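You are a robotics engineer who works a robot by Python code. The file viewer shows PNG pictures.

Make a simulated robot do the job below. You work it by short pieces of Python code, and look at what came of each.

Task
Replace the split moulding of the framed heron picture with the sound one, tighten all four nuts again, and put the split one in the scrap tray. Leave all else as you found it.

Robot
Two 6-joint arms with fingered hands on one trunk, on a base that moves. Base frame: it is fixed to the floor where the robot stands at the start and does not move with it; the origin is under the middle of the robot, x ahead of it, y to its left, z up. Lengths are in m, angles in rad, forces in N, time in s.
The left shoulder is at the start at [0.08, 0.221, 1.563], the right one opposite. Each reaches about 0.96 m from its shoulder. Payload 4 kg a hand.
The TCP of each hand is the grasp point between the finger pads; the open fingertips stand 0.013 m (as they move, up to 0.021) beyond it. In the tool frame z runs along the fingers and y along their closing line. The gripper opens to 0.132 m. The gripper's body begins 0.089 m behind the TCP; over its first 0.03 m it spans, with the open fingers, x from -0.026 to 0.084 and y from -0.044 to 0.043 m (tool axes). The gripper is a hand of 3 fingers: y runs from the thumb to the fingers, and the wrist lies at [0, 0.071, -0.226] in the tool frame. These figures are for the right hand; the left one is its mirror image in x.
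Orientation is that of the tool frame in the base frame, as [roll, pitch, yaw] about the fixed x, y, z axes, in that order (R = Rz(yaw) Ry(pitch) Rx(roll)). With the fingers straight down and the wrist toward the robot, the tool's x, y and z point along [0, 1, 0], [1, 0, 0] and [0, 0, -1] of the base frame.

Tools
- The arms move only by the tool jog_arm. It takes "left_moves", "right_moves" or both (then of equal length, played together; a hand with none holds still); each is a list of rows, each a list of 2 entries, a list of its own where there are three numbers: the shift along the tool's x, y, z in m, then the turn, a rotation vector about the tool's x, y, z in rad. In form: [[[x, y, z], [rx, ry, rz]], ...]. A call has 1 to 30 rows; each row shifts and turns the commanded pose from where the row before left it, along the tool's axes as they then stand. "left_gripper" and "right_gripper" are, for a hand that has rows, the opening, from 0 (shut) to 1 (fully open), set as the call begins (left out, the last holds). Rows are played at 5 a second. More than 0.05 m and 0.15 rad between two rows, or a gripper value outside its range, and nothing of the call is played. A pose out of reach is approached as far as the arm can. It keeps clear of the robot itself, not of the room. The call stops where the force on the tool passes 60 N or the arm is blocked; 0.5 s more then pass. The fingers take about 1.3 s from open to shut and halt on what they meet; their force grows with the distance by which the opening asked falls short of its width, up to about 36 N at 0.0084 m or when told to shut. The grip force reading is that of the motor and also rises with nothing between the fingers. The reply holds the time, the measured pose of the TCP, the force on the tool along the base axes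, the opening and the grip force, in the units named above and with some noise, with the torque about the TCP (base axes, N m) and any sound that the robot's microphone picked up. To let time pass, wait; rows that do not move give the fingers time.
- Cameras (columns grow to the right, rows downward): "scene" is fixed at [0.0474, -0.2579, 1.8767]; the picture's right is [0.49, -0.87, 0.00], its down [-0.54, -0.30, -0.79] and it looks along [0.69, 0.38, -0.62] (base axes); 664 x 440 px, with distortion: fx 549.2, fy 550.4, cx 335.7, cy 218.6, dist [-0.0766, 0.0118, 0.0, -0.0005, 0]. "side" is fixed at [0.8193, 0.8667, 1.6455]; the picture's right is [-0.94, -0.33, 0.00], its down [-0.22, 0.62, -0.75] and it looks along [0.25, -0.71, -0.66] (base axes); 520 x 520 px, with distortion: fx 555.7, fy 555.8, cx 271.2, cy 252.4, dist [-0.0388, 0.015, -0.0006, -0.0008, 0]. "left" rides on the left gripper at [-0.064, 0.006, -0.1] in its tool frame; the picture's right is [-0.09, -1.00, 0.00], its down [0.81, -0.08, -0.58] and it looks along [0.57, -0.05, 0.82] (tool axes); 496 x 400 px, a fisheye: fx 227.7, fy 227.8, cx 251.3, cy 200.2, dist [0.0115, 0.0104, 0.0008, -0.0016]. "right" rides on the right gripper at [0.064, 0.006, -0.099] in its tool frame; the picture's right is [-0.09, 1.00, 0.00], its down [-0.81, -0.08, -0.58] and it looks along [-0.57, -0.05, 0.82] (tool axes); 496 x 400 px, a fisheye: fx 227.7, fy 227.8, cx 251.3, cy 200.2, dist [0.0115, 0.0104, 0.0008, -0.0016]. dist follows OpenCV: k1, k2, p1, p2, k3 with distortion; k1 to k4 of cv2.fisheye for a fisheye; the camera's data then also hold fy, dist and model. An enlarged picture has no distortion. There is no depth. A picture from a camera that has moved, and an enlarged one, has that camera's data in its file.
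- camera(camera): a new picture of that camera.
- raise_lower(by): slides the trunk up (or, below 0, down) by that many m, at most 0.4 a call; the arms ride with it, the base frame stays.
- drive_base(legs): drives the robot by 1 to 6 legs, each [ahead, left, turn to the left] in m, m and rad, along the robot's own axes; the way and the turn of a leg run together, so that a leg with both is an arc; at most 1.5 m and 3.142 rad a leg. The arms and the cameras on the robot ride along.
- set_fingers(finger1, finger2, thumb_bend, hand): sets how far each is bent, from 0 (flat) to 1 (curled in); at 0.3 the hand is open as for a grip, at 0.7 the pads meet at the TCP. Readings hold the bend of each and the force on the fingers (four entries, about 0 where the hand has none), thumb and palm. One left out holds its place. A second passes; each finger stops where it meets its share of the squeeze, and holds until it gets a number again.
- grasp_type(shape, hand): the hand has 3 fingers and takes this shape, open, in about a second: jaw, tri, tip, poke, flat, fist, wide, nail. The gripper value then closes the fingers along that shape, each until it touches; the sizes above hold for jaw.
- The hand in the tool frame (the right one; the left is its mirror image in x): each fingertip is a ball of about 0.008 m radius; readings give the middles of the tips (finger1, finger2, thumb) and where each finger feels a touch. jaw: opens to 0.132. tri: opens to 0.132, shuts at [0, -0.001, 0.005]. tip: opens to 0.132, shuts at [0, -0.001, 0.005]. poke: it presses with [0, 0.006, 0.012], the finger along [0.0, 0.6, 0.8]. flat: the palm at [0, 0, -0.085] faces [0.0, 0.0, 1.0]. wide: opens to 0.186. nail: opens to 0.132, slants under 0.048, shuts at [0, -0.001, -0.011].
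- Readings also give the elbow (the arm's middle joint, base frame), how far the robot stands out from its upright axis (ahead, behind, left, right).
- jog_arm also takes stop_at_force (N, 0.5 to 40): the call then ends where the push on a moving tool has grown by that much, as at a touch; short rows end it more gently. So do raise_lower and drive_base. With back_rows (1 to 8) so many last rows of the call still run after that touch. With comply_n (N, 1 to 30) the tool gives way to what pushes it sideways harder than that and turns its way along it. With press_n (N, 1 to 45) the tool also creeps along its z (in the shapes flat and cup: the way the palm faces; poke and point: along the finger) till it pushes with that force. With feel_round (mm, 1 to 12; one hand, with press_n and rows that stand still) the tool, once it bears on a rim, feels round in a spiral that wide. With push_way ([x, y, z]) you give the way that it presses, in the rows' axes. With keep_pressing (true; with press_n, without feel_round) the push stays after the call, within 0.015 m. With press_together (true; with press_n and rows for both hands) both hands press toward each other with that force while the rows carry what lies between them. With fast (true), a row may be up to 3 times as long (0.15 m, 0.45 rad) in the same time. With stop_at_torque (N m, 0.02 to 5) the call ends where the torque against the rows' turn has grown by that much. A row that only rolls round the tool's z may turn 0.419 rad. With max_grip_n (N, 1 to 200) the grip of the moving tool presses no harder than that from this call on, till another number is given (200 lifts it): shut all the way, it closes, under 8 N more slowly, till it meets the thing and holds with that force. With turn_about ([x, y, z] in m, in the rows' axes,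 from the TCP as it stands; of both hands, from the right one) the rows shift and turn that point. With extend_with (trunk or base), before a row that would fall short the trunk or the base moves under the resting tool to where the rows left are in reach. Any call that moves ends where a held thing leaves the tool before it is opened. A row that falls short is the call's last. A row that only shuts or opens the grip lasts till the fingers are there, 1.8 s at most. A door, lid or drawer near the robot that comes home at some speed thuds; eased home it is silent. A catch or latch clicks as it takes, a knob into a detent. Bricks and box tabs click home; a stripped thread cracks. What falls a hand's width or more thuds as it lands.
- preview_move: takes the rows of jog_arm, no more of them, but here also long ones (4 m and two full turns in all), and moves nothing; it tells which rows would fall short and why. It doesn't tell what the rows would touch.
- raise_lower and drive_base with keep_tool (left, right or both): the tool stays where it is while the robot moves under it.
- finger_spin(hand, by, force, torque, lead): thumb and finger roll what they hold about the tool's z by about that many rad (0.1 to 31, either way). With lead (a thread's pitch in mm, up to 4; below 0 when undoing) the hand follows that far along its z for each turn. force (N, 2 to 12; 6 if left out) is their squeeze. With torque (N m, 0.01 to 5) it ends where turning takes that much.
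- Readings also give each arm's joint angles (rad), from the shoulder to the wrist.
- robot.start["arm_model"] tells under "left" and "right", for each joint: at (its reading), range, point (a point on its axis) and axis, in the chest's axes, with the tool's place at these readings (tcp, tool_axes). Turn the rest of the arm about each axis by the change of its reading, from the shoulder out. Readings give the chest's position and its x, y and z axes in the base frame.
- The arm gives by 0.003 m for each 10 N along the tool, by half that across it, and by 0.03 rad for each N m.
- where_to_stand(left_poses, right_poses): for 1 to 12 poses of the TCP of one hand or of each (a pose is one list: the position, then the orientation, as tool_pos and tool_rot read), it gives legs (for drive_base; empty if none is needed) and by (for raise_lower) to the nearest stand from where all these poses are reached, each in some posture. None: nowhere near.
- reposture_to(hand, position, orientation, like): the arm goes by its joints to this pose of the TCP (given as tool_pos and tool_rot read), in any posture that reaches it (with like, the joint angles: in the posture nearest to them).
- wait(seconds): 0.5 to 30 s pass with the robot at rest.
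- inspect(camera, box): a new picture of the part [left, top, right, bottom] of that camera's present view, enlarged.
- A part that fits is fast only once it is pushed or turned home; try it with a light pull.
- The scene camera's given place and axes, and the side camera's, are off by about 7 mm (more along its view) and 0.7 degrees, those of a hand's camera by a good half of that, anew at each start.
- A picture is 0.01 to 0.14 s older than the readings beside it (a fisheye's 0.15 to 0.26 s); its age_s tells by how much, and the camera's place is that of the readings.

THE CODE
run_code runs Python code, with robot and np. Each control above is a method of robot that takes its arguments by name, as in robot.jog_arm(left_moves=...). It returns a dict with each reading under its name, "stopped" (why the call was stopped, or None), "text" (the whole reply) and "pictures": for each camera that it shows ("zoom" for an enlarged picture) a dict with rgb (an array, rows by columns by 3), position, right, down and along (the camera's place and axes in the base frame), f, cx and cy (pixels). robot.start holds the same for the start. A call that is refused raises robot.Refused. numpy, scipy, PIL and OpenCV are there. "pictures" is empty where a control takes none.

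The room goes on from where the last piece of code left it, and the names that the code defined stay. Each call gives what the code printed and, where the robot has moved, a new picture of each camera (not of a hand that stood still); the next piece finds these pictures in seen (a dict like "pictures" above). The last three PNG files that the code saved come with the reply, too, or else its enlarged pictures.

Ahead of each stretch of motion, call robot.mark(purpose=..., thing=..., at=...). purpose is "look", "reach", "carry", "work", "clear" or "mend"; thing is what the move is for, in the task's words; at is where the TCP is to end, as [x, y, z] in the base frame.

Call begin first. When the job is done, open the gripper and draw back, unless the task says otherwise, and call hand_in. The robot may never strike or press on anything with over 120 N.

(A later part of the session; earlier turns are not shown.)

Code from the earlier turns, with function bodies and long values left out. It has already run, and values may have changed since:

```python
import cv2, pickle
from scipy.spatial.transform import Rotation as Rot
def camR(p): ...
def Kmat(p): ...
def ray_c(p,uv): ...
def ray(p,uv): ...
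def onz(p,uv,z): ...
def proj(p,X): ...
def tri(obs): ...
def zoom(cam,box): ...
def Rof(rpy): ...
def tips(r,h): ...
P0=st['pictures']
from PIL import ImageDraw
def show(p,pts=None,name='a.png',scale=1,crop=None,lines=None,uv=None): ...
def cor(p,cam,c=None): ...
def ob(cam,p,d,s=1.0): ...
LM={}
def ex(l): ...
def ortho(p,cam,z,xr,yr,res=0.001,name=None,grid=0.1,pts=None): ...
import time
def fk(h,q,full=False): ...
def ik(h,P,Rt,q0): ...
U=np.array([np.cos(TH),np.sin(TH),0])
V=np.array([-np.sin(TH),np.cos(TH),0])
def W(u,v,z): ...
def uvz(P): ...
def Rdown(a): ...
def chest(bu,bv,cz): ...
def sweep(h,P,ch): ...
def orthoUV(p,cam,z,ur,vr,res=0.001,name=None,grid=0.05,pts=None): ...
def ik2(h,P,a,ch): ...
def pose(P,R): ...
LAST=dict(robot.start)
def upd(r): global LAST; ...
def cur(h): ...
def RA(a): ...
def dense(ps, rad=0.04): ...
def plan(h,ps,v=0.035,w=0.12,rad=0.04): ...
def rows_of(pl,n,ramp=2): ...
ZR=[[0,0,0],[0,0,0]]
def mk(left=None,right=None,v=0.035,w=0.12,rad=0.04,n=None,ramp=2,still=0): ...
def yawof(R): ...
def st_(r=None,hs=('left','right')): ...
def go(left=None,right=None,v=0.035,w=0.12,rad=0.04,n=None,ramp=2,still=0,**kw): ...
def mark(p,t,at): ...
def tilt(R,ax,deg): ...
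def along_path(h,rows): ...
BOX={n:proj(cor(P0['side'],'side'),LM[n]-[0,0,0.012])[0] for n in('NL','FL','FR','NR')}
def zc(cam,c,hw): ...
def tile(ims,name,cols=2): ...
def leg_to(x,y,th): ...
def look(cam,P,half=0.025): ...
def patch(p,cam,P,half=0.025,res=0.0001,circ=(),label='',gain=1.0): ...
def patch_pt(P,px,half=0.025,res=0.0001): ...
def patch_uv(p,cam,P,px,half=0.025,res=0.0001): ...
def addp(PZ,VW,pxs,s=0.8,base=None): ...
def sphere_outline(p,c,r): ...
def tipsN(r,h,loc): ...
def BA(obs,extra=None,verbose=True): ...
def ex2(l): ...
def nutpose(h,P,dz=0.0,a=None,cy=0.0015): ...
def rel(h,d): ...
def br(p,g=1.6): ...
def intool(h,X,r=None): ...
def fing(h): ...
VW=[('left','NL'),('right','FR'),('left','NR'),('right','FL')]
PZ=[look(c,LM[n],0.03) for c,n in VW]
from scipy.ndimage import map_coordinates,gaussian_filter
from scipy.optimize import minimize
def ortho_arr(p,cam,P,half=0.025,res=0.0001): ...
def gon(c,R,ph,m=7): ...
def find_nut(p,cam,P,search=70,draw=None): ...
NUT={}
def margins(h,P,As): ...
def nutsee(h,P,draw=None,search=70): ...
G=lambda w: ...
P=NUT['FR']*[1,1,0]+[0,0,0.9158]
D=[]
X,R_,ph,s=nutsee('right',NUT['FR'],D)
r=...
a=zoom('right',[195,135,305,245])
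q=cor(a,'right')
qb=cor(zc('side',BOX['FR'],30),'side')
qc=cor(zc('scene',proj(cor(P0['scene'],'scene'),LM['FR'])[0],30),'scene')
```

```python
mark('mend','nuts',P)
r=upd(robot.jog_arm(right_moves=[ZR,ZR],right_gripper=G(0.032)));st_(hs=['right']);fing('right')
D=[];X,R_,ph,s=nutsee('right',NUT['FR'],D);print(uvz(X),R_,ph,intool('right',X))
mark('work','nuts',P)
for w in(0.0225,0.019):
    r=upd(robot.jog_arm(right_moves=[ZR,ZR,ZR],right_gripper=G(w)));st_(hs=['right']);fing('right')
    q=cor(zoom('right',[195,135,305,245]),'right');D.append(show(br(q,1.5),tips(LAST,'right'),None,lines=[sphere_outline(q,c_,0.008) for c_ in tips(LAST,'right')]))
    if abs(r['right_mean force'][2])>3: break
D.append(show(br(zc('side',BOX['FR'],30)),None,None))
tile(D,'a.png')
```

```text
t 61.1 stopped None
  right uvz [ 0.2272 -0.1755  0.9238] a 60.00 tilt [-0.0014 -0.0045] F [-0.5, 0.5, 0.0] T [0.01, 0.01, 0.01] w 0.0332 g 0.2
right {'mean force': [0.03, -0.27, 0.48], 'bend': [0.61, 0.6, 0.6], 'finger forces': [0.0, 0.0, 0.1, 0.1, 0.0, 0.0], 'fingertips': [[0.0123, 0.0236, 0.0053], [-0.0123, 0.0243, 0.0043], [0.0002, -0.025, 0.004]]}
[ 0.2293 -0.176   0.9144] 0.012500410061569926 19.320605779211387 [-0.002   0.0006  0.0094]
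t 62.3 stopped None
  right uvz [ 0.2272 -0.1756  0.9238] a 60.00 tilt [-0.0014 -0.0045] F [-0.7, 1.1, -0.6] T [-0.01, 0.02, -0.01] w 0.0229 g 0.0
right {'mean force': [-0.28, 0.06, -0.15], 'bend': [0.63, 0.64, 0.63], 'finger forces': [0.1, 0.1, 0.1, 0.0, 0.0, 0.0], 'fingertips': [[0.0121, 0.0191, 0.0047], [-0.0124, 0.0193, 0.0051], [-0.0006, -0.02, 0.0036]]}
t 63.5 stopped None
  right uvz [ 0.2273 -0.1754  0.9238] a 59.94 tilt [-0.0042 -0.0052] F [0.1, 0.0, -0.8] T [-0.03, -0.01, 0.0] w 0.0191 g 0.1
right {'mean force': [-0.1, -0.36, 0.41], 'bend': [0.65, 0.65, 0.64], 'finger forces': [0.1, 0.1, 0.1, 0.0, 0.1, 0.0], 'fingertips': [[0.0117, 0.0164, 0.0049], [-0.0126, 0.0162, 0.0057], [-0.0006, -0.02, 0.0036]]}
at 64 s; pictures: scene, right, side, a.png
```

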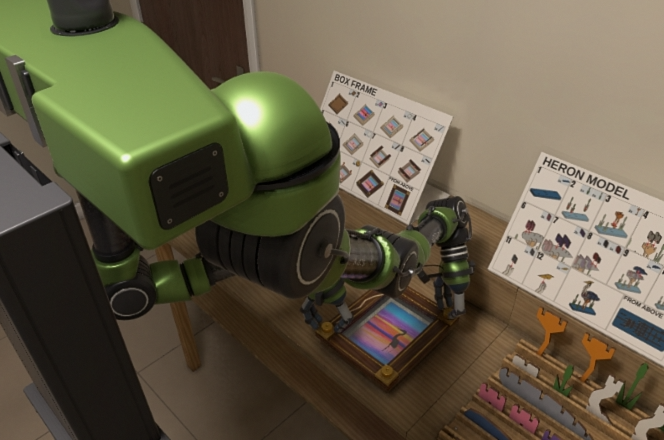

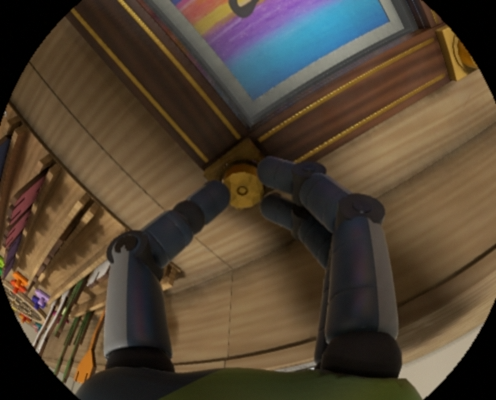

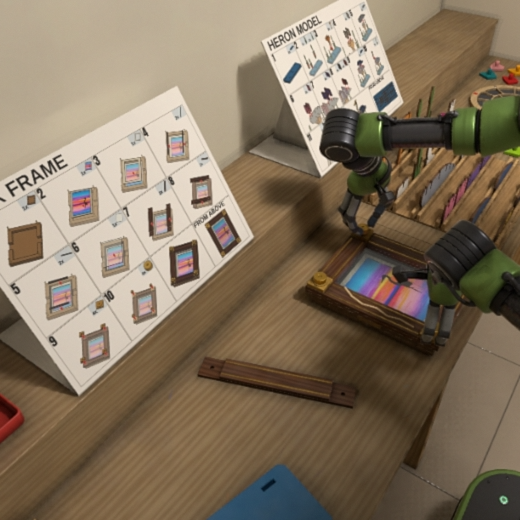

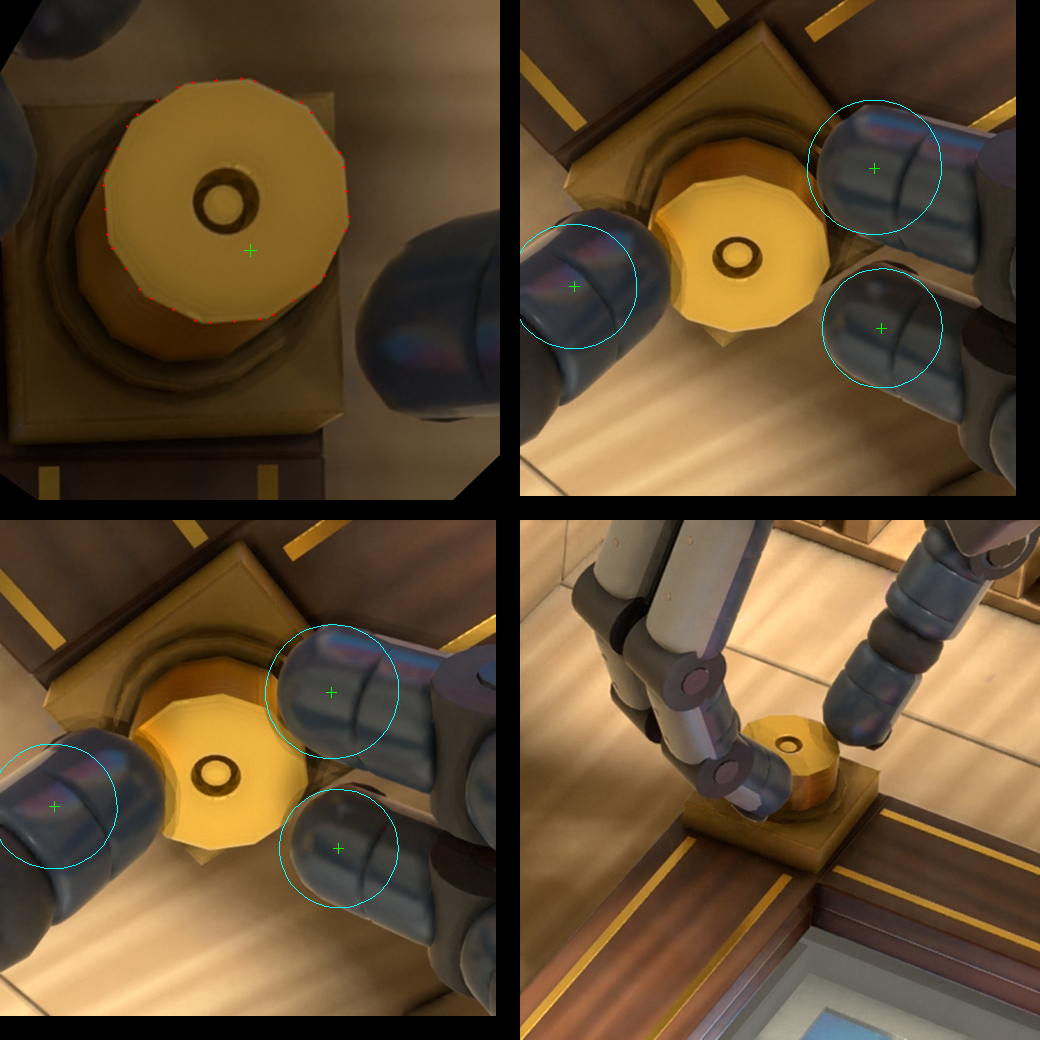

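```python
mark('mend','nuts',cur('right')[0])
r=upd(robot.grasp_type(shape='nail',hand='right'));fing('right')
r=upd(robot.jog_arm(right_moves=[ZR,ZR],right_gripper=G(0.032)));st_(hs=['right']);fing('right')
D=[];X,R_,ph,s=nutsee('right',NUT['FR']+0.004*U,D);print(uvz(X),R_,ph,intool('right',X));NUT['FR']=X
q=cor(zoom('right',[170,110,330,270]),'right');D.append(show(br(q,1.5),tips(LAST,'right'),None,lines=[sphere_outline(q,c_,0.008) for c_ in tips(LAST,'right')]))
D.append(show(br(zc('side',BOX['FR']+[0,-10],30)),None,None));D.append(show(br(zc('scene',proj(cor(P0['scene'],'scene'),LM['FR'])[0],30)),None,None))
tile(D,'a.png')
```

```text
right {'bend': [0.32, 0.32, 0.3], 'finger forces': [0.0, 0.1, 0.0, 0.1, 0.0, 0.0], 'fingertips': [[0.0116, 0.0707, 0.0068], [-0.012, 0.071, 0.0067], [0.0003, -0.0712, 0.0061]]}
t 67.1 stopped None
  right uvz [ 0.2273 -0.1756  0.9238] a 59.94 tilt [-0.0032 -0.0035] F [-0.2, 0.1, -0.1] T [0.01, 0.0, -0.01] w 0.0321 g 0.0
right {'mean force': [0.05, -0.02, 0.0], 'bend': [0.65, 0.65, 0.48], 'finger forces': [0.0, 0.1, 0.1, 0.1, 0.0, 0.0], 'fingertips': [[0.0116, 0.0241, -0.0108], [-0.0124, 0.0249, -0.0115], [-0.0002, -0.0241, -0.0115]]}
[ 0.2294 -0.1761  0.9144] 0.01250197286342862 19.295843458674074 [-0.0021  0.0006  0.0094]
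at 67 s; pictures: scene, right, side, a.png
```

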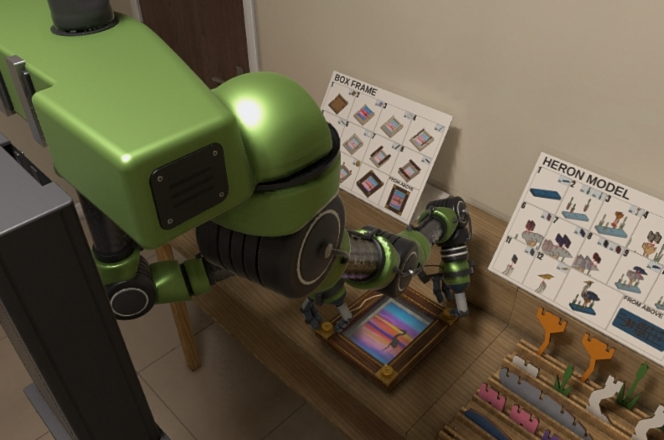

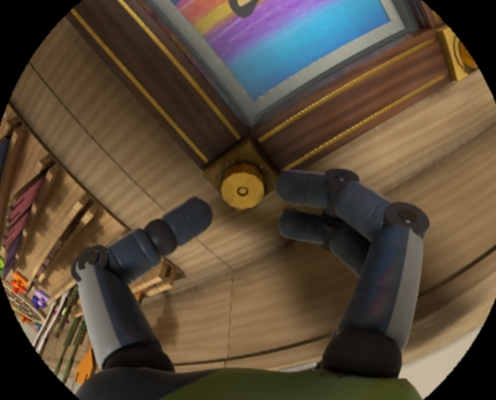

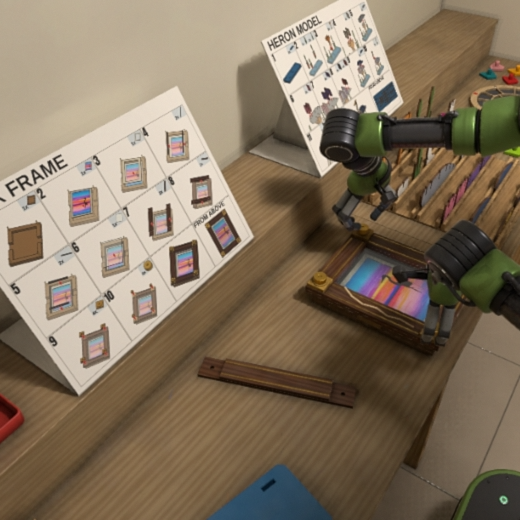

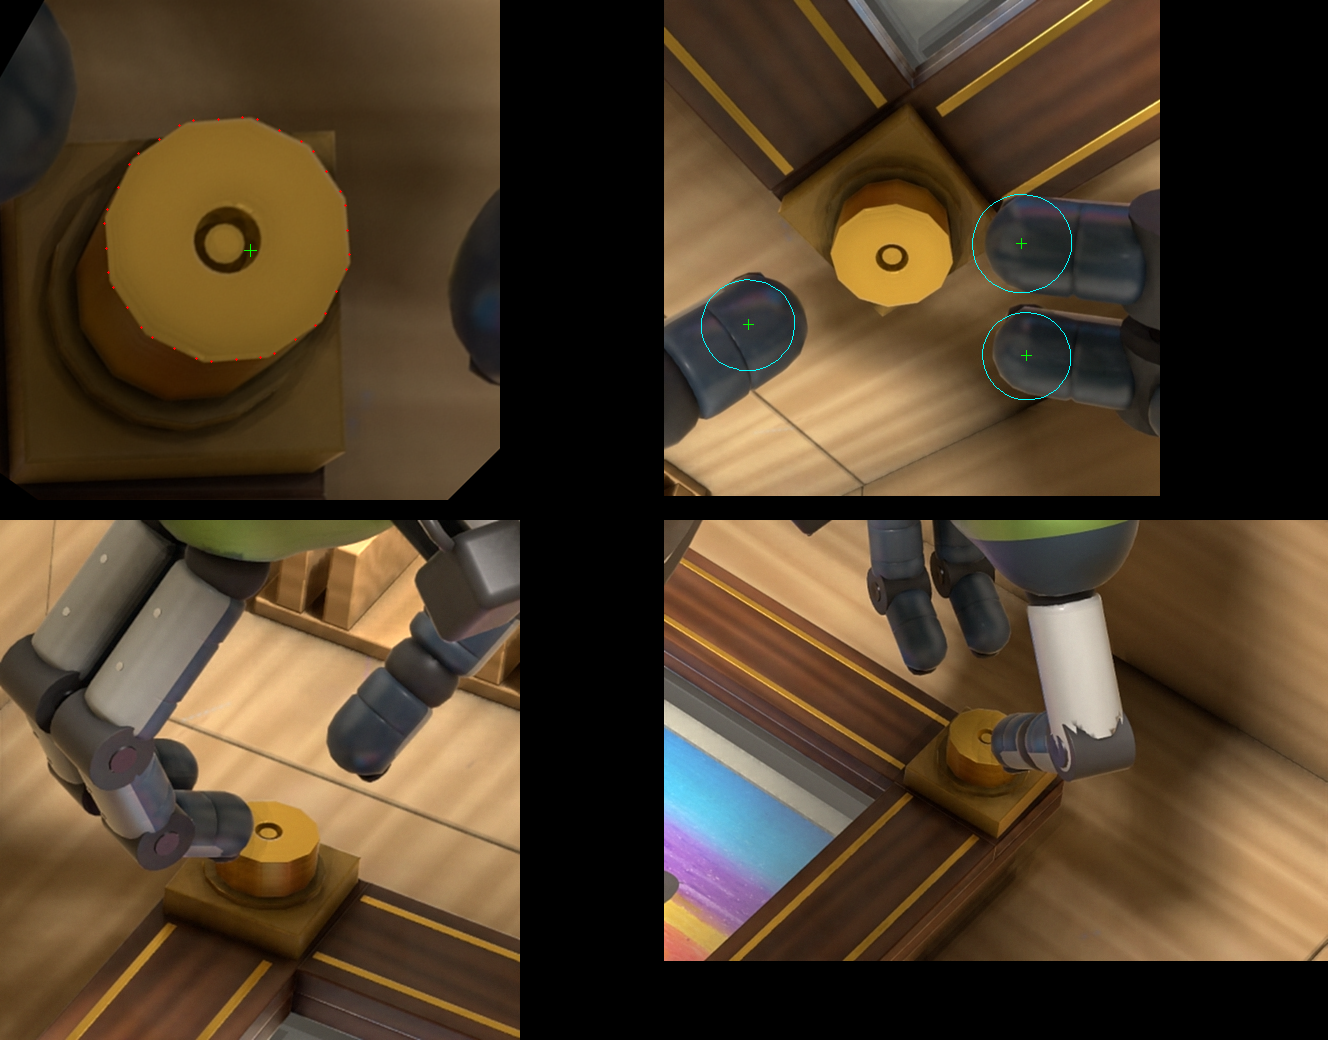

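```python
P=NUT['FR']*[1,1,0]+[0,0,0.9015]-RA(60)[:,1]*0.001
mark('reach','nuts',P)
r=go(right=[(P,RA(60))],v=0.008,still=2,stop_at_force=3);fing('right')
D=[]
mark('work','nuts',P)
if r['stopped'] is None:
  for w in(0.021,0.017,0.0135):
    r=upd(robot.jog_arm(right_moves=[ZR,ZR,ZR],right_gripper=G(w)));st_(hs=['right']);fing('right')
    q=cor(zoom('right',[190,140,310,260]),'right');D.append(show(br(q,1.5),tips(LAST,'right'),None,lines=[sphere_outline(q,c_,0.008) for c_ in tips(LAST,'right')]))
    if abs(r['right_mean force'][2])>3: break
D.append(show(br(zc('side',BOX['FR'],30)),None,None))
tile(D,'a.png')
```

```text
t 69.3 stopped stopped in row 7 (right hand): the force on the tool changed by as much as was asked; the commanded pose now lies on the row's line, as far along as the tool got
  right uvz [ 0.2301 -0.1787  0.8951] a 59.94 tilt [0.0058 0.002 ] F [0.9, -1.4, 1.9] T [-0.05, 0.0, 0.0] w 0.0324 g 0.0
right {'mean force': [0.82, 0.35, 6.95], 'bend': [0.65, 0.65, 0.48], 'finger forces': [0.0, 0.3, 0.0, 0.0, 0.0, 0.0], 'fingertips': [[0.0116, 0.0241, -0.0108], [-0.0117, 0.0237, -0.011], [-0.0005, -0.0249, -0.0121]]}
at 70 s; pictures: scene, right, side, a.png
```

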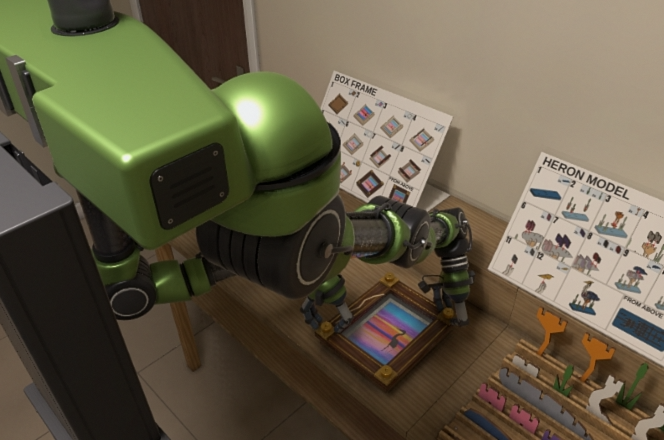

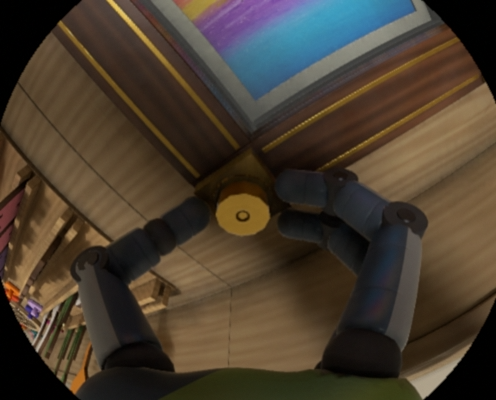

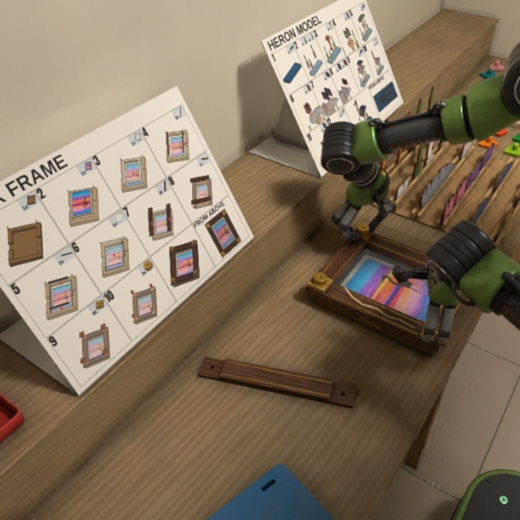

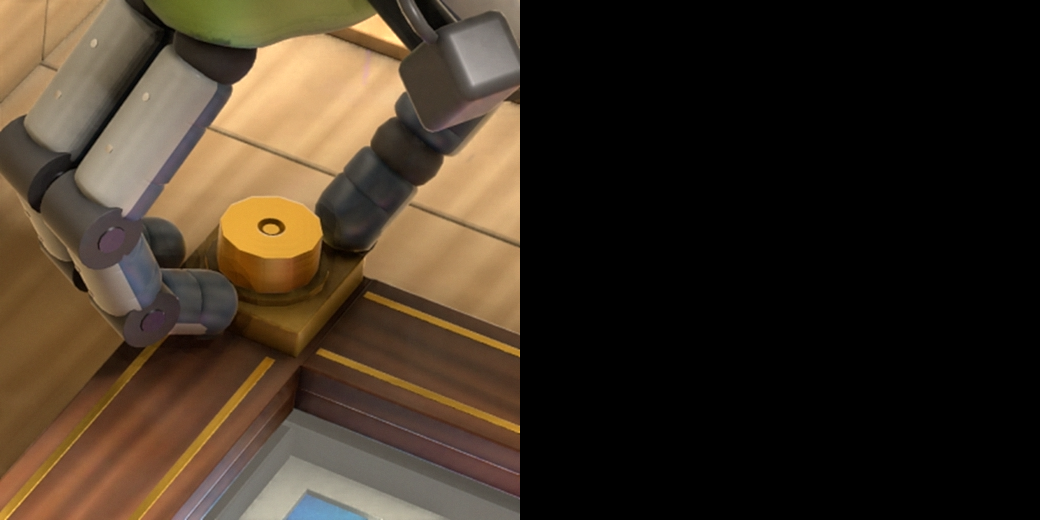

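```python
print(LAST['right_joint angles'],LAST['chest position'])
CMD={h:cur(h) for h in('left','right')}
def meas(h): return np.array(LAST[h+'_tool_pos'],float),Rof(LAST[h+'_tool_rot'])
def cur(h): return CMD[h]
def jog(quiet=False,blend=0.3,**kw):
    r=upd(robot.jog_arm(**kw));hs=[h for h in('left','right') if h+'_moves' in kw]
    for h in hs:
        P,R=CMD[h]
        for s,t in kw[h+'_moves']: P=P+R@np.array(s);R=R@Rot.from_rotvec(t).as_matrix()
        Pm,Rm=meas(h);e=Pm-P;er=Rot.from_matrix(R.T@Rm).as_rotvec()
        F=np.linalg.norm(r.get(h+'_mean force',r[h+'_ft_force']))
        moved=any(np.any(np.array(x)!=0) for x in kw[h+'_moves'])
        if r['stopped'] or 'press_n' in kw or 'comply_n' in kw: CMD[h]=(Pm,Rm)
        elif moved and F<2.5: CMD[h]=(P+blend*e,R@Rot.from_rotvec(blend*er).as_matrix())
        else: CMD[h]=(P,R)
        if not quiet: print('   track err mm',np.round([e@U*1e3,e@V*1e3,e[2]*1e3],1),'rot',np.round(er,3))
    if not quiet: st_(r,hs)
    return r
def go(left=None,right=None,v=0.035,w=0.12,rad=0.04,n=None,ramp=2,still=0,**kw):
    return jog(**mk(left,right,v,w,rad,n,ramp,still),**kw)
mark('mend','nuts',P)
r=go(right=[(P,RA(60))],v=0.008,still=2);fing('right')
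D=[];X,R_,ph,s=nutsee('right',NUT['FR'],D);print(uvz(X),R_,ph,intool('right',X));NUT['FR']=X
mark('work','nuts',P)
if abs(meas('right')[0][2]-0.9015)<0.0015:
  for w in(0.021,0.017,0.0135):
    r=jog(right_moves=[ZR,ZR,ZR],right_gripper=G(w));fing('right')
    q=cor(zoom('right',[190,140,310,260]),'right');D.append(show(br(q,1.5),tips(LAST,'right'),None,lines=[sphere_outline(q,c_,0.008) for c_ in tips(LAST,'right')]))
    if abs(r['right_mean force'][2])>3: break
D.append(show(br(zc('side',BOX['FR'],30)),None,None))
tile(D,'a.png',3)
```

```text
[-0.215, 0.857, 0.0, 0.26, -0.494, -1.62, -0.717] [0.3785, 0.256, 1.523]
   track err mm [-2.4  0.9  0.4] rot [-0.003 -0.002  0.001]
t 72.4 stopped None
  right uvz [ 0.2265 -0.1761  0.9019] a 59.94 tilt [0.003  0.0012] F [-0.3, 0.0, -0.1] T [-0.01, 0.0, -0.01] w 0.0318 g 0.0
right {'mean force': [-0.19, 0.05, 0.28], 'bend': [0.65, 0.65, 0.48], 'finger forces': [0.0, 0.0, 0.0, 0.0, 0.1, 0.0], 'fingertips': [[0.0119, 0.0227, -0.0107], [-0.0121, 0.0247, -0.01], [-0.0005, -0.0249, -0.0121]]}
[ 0.2262 -0.1753  0.9144] 0.012459274756925078 19.184827972626234 [ 0.0006  0.0006 -0.0125]
   track err mm [-1.8  0.6  0.2] rot [-0.001 -0.001  0.002]
t 73.3 stopped None
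  right uvz [ 0.2264 -0.1761  0.9018] a 59.89 tilt [0.0025 0.0004] F [-1.7, -0.4, -0.7] T [0.0, 0.04, 0.02] w 0.0213 g 0.0
right {'mean force': [-0.57, -0.02, -0.1], 'bend': [0.69, 0.69, 0.48], 'finger forces': [0.0, 0.0, 0.1, 0.0, 0.5, 0.0], 'fingertips': [[0.0117, 0.019, -0.0114], [-0.0115, 0.0177, -0.0114], [-0.0003, -0.0209, -0.0112]], 'touch': [None, None, [-0.001, -0.012, -0.0118]]}
   track err mm [-1.9  0.6  0.5] rot [-0.001 -0.003  0.002]
t 74.4 stopped None
  right uvz [ 0.2263 -0.1762  0.9021] a 59.89 tilt [ 0.0043 -0.0006] F [-1.2, -0.5, 1.3] T [0.02, -0.03, -0.01] w 0.0179 g 5.3
right {'mean force': [-1.03, -0.46, 0.83], 'bend': [0.71, 0.71, 0.5], 'finger forces': [0.7, 2.0, 0.0, 0.1, 3.8, 0.0], 'fingertips': [[0.0123, 0.0162, -0.0122], [-0.0127, 0.016, -0.0114], [-0.0003, -0.0169, -0.0128]], 'touch': [[0.0079, 0.0089, -0.0106], [-0.0064, 0.0108, -0.005], [-0.0012, -0.0108, -0.0107]]}
   track err mm [-1.8  0.8  0.8] rot [-0.001 -0.003  0.002]
t 75.2 stopped None
  right uvz [ 0.2264 -0.1759  0.9024] a 59.89 tilt [ 0.0043 -0.0006] F [-1.5, 0.0, 2.1] T [0.01, -0.01, 0.0] w 0.0166 g 7.5
right {'mean force': [-0.97, -0.14, 1.78], 'bend': [0.71, 0.71, 0.5], 'finger forces': [1.9, 3.6, 0.0, 0.0, 6.5, 0.0], 'fingertips': [[0.0122, 0.0148, -0.0117], [-0.0127, 0.016, -0.0114], [-0.0002, -0.0168, -0.0132]], 'touch': [[0.0071, 0.0105, -0.0074], [-0.0071, 0.0114, -0.0044], [-0.0003, -0.0112, -0.0103]]}
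at 75 s; pictures: scene, right, side, a.png
```

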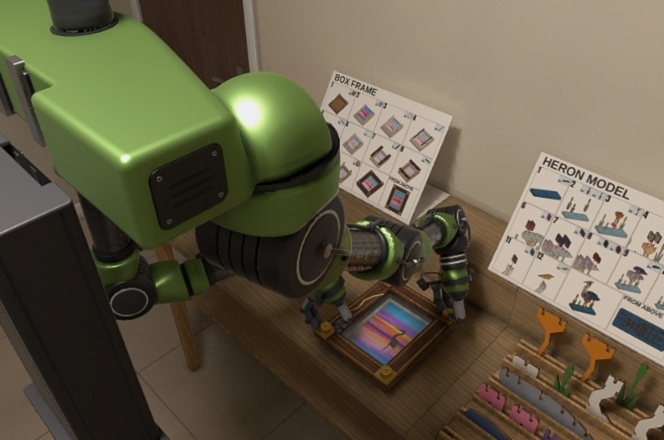

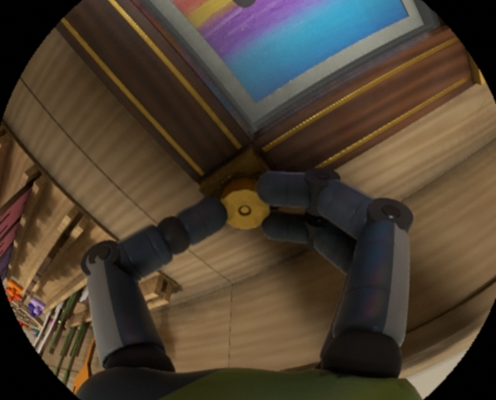

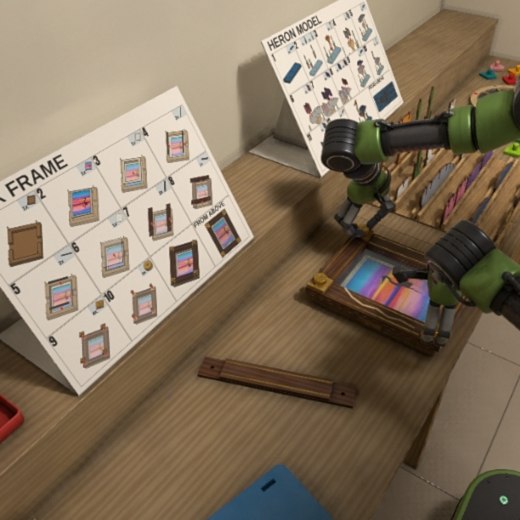

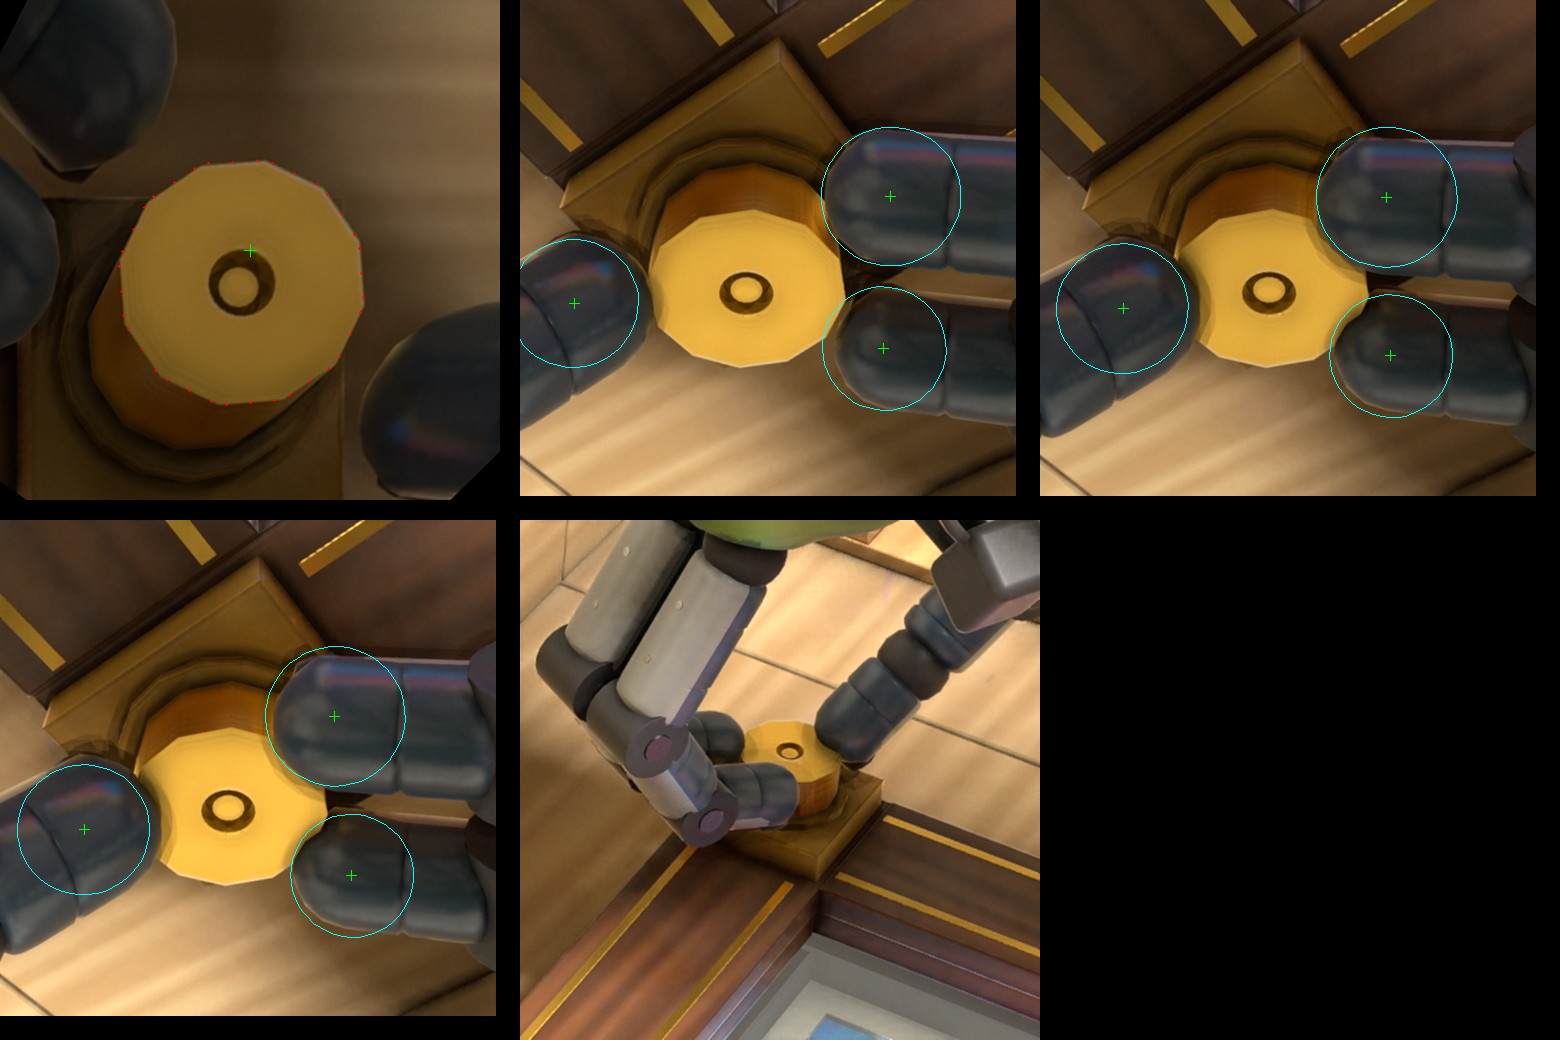

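```python
def roll(deg,step=0.33):
    # deg>0: counter-clockwise from above (undo)
    n=int(np.ceil(abs(np.radians(deg))/step))+1;k=np.arange(n)+.5;wg=np.minimum(1,np.minimum(k,n-k)/1.0);wg=wg/wg.sum()
    return [[[0,0,0],[0,0,float(-np.radians(deg)*x)]] for x in wg]
t0=time.time()
r=jog(right_moves=roll(110)+[ZR,ZR]);fing('right');print(r['right_joint angles'])
D=[];q=cor(zoom('right',[190,140,310,260]),'right');D.append(show(br(q,1.5),None,None))
r=jog(right_moves=[ZR,ZR],right_gripper=G(0.030))
X,R_,ph,s=nutsee('right',NUT['FR'],D);print(uvz(X),R_,ph,intool('right',X))
D.append(show(br(zc('side',BOX['FR'],30)),None,None));D.append(show(cor(zc('side',BOX['FL'],43),'side'),[LM['FL']],None))
tile(D,'a.png');print(time.time()-t0)
```

```text
track err mm [0.8 2.4 4.7] rot [0.008 0.003 0.   ]
t 77.1 stopped None
  right uvz [ 0.229  -0.1743  0.9063] a 169.96 tilt [ 0.0081 -0.0035] F [0.2, 3.5, 5.5] T [-0.05, -0.07, -0.05] w 0.0154 g 8.3
right {'mean force': [2.31, 3.01, 6.17], 'bend': [0.71, 0.72, 0.52], 'finger forces': [4.6, 6.4, 0.0, 0.0, 8.9, 0.0], 'fingertips': [[0.0123, 0.0155, -0.0107], [-0.0119, 0.0143, -0.0118], [0.0005, -0.0145, -0.0149]], 'touch': [[0.0068, 0.0109, -0.0036], [-0.0073, 0.0086, -0.0045], [-0.001, -0.0105, -0.0068]]}
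[-0.173, 0.293, 0.0, 1.264, -0.295, -0.902, -2.681]
   track err mm [1.3 2.4 4.6] rot [ 0.001 -0.     0.001]
t 80.0 stopped None
  right uvz [ 0.2295 -0.1743  0.9062] a 169.90 tilt [0.0017 0.0007] F [0.2, -0.5, 1.1] T [0.0, 0.0, 0.01] w 0.0298 g 0.3
[ 0.226  -0.1768  0.9144] 0.012553955904066246 10.166065164486632 [ 0.003   0.003  -0.0082]
16.766262531280518
at 80 s; pictures: scene, right, side, a.png
```

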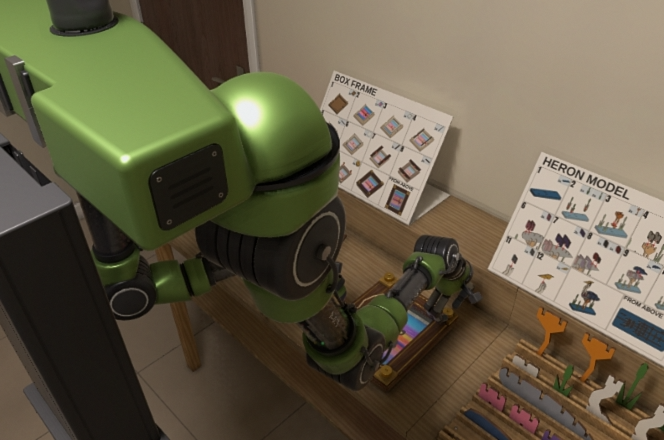

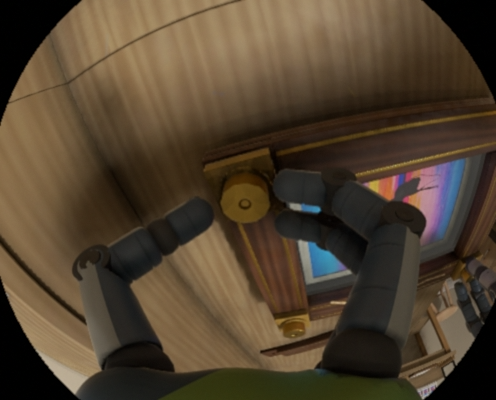

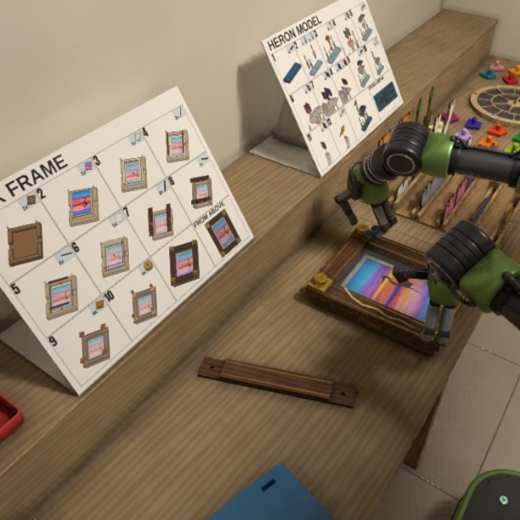

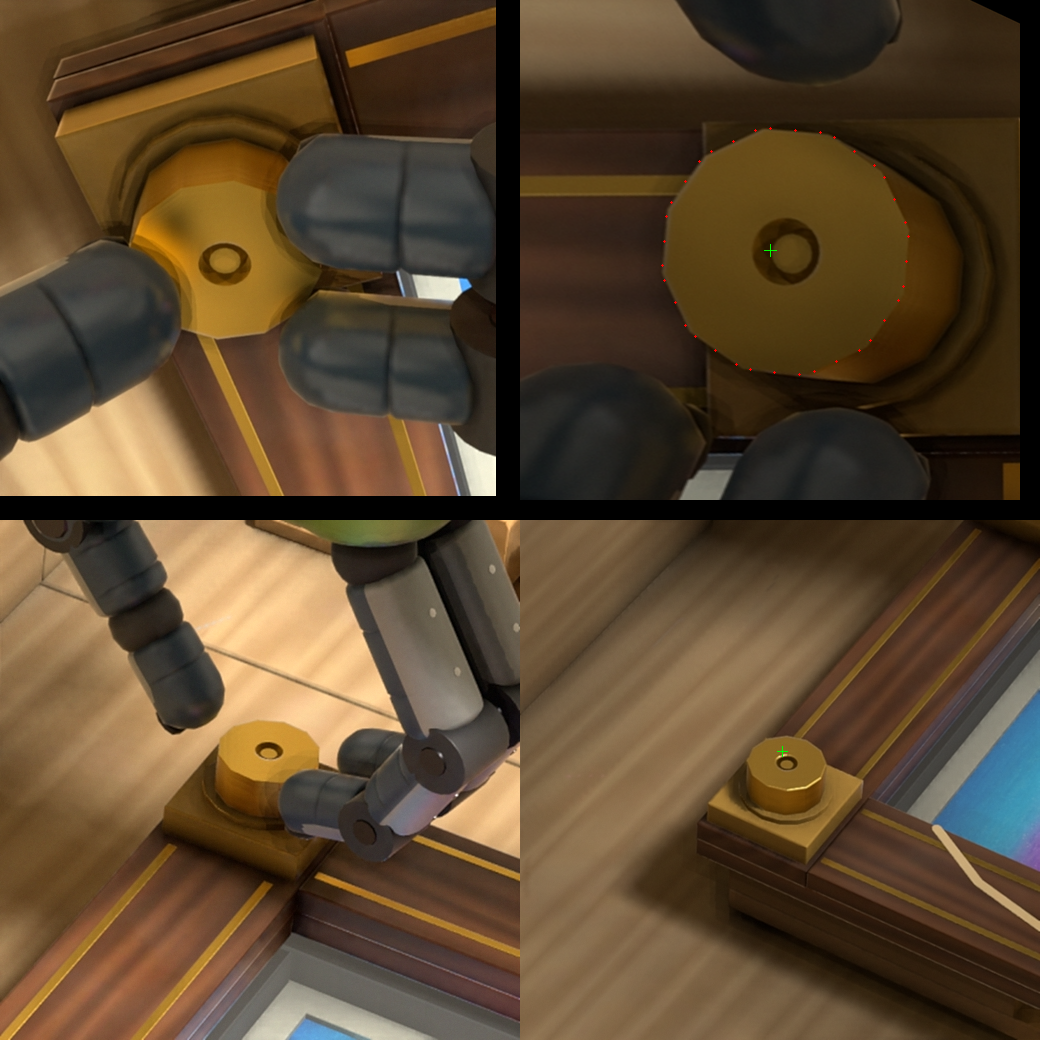

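```python
r=jog(right_moves=roll(-90)+[ZR,ZR],blend=0.0)
D=[];X,R_,ph,s=nutsee('right',NUT['FR'],D);print(uvz(X),R_,ph,intool('right',X));print(uvz(CMD['right'][0]))
D.append(show(br(zc('side',BOX['FR'],30)),None,None))
tile(D,'a.png')
```

```text
track err mm [-1.6  1.3 -0.2] rot [ 0.005 -0.    -0.006]
t 81.9 stopped None
  right uvz [ 0.2266 -0.1754  0.9014] a 80.34 tilt [ 0.0002 -0.0047] F [0.7, -0.2, -0.7] T [0.01, 0.01, 0.02] w 0.0299 g 0.1
[ 0.2258 -0.1743  0.9144] 0.012551476710865712 10.300020065368273 [ 0.0009  0.0009 -0.013 ]
[ 0.2282 -0.1767  0.9016]
at 82 s; pictures: scene, right, side, a.png
```

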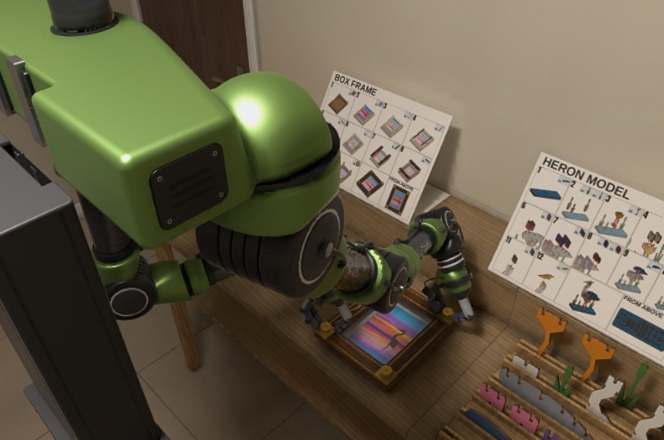

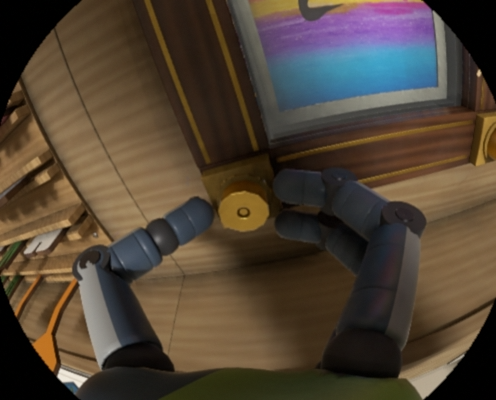

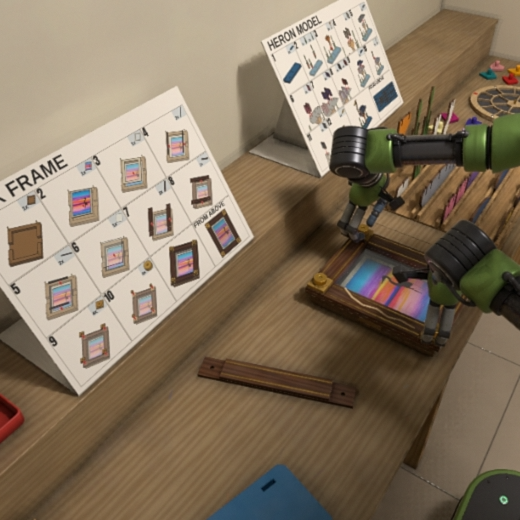

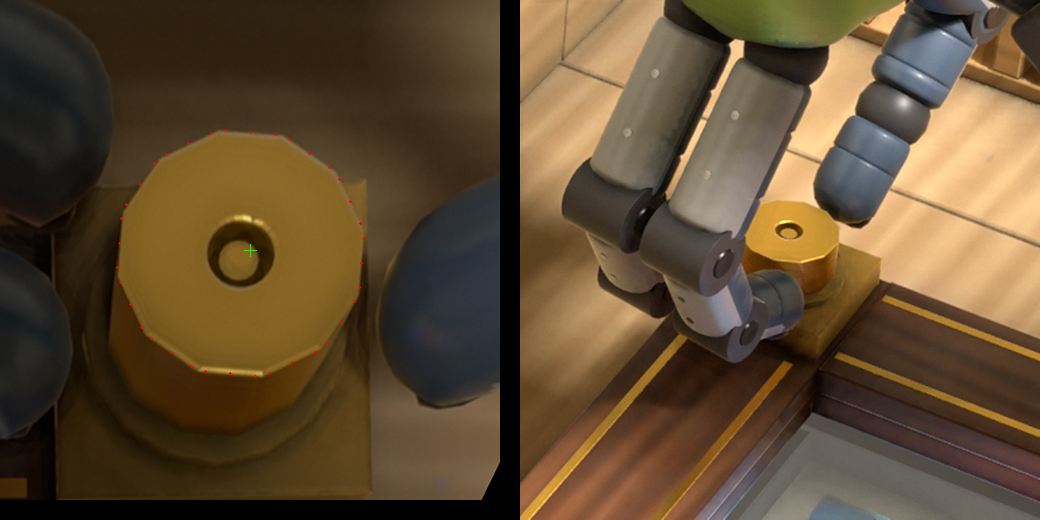

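```python
NUT['FR']=X
CMD['right']=(CMD['right'][0]-0.0016*U+0.001*V,CMD['right'][1])
mark('mend','nuts',NUT['NL']*[1,1,0]+[0,0,0.9005])
r=go(left=[(CMD['left'][0]+[0,0,0.008],RA(100))],w=0.14)
upd(robot.grasp_type(shape='nail',hand='left'))
r=go(left=[(CMD['left'][0]-[0,0,0.004],RA(50))],w=0.14,still=2,left_gripper=G(0.033));fing('left')
D=[];X,R_,ph,s=nutsee('left',NUT['NL'],D);print(uvz(X),R_,ph,intool('left',X));NUT['NL']=X
tile(D,'a.png')
```

```text
track err mm [-2.7 -0.8 -0.3] rot [ 0.    -0.002 -0.002]
t 83.8 stopped None
  left uvz [-0.0016  0.0018  0.9213] a 100.11 tilt [ 0.002  -0.0001] F [0.4, 0.2, 0.1] T [0.05, 0.0, -0.01] w 0.0358 g 0.0
   track err mm [ 0.1 -1.8 -0.1] rot [-0.002  0.    -0.001]
t 87.4 stopped None
  left uvz [0.0004 0.0006 0.9174] a 50.03 tilt [0.001  0.0012] F [0.9, -0.4, 0.0] T [-0.02, 0.01, 0.01] w 0.0336 g 0.0
left {'mean force': [0.03, -0.09, -0.11], 'bend': [0.64, 0.64, 0.48], 'finger forces': [0.1, 0.1, 0.0, 0.0, 0.1, 0.1], 'fingertips': [[-0.0114, 0.0249, -0.0109], [0.011, 0.0247, -0.0103], [0.0, -0.0263, -0.0118]]}
[-0.0047  0.0008  0.9142] 0.01210346482494024 27.31596245093797 [ 0.004  -0.0031  0.0032]
at 87 s; pictures: scene, left, side, a.png
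```

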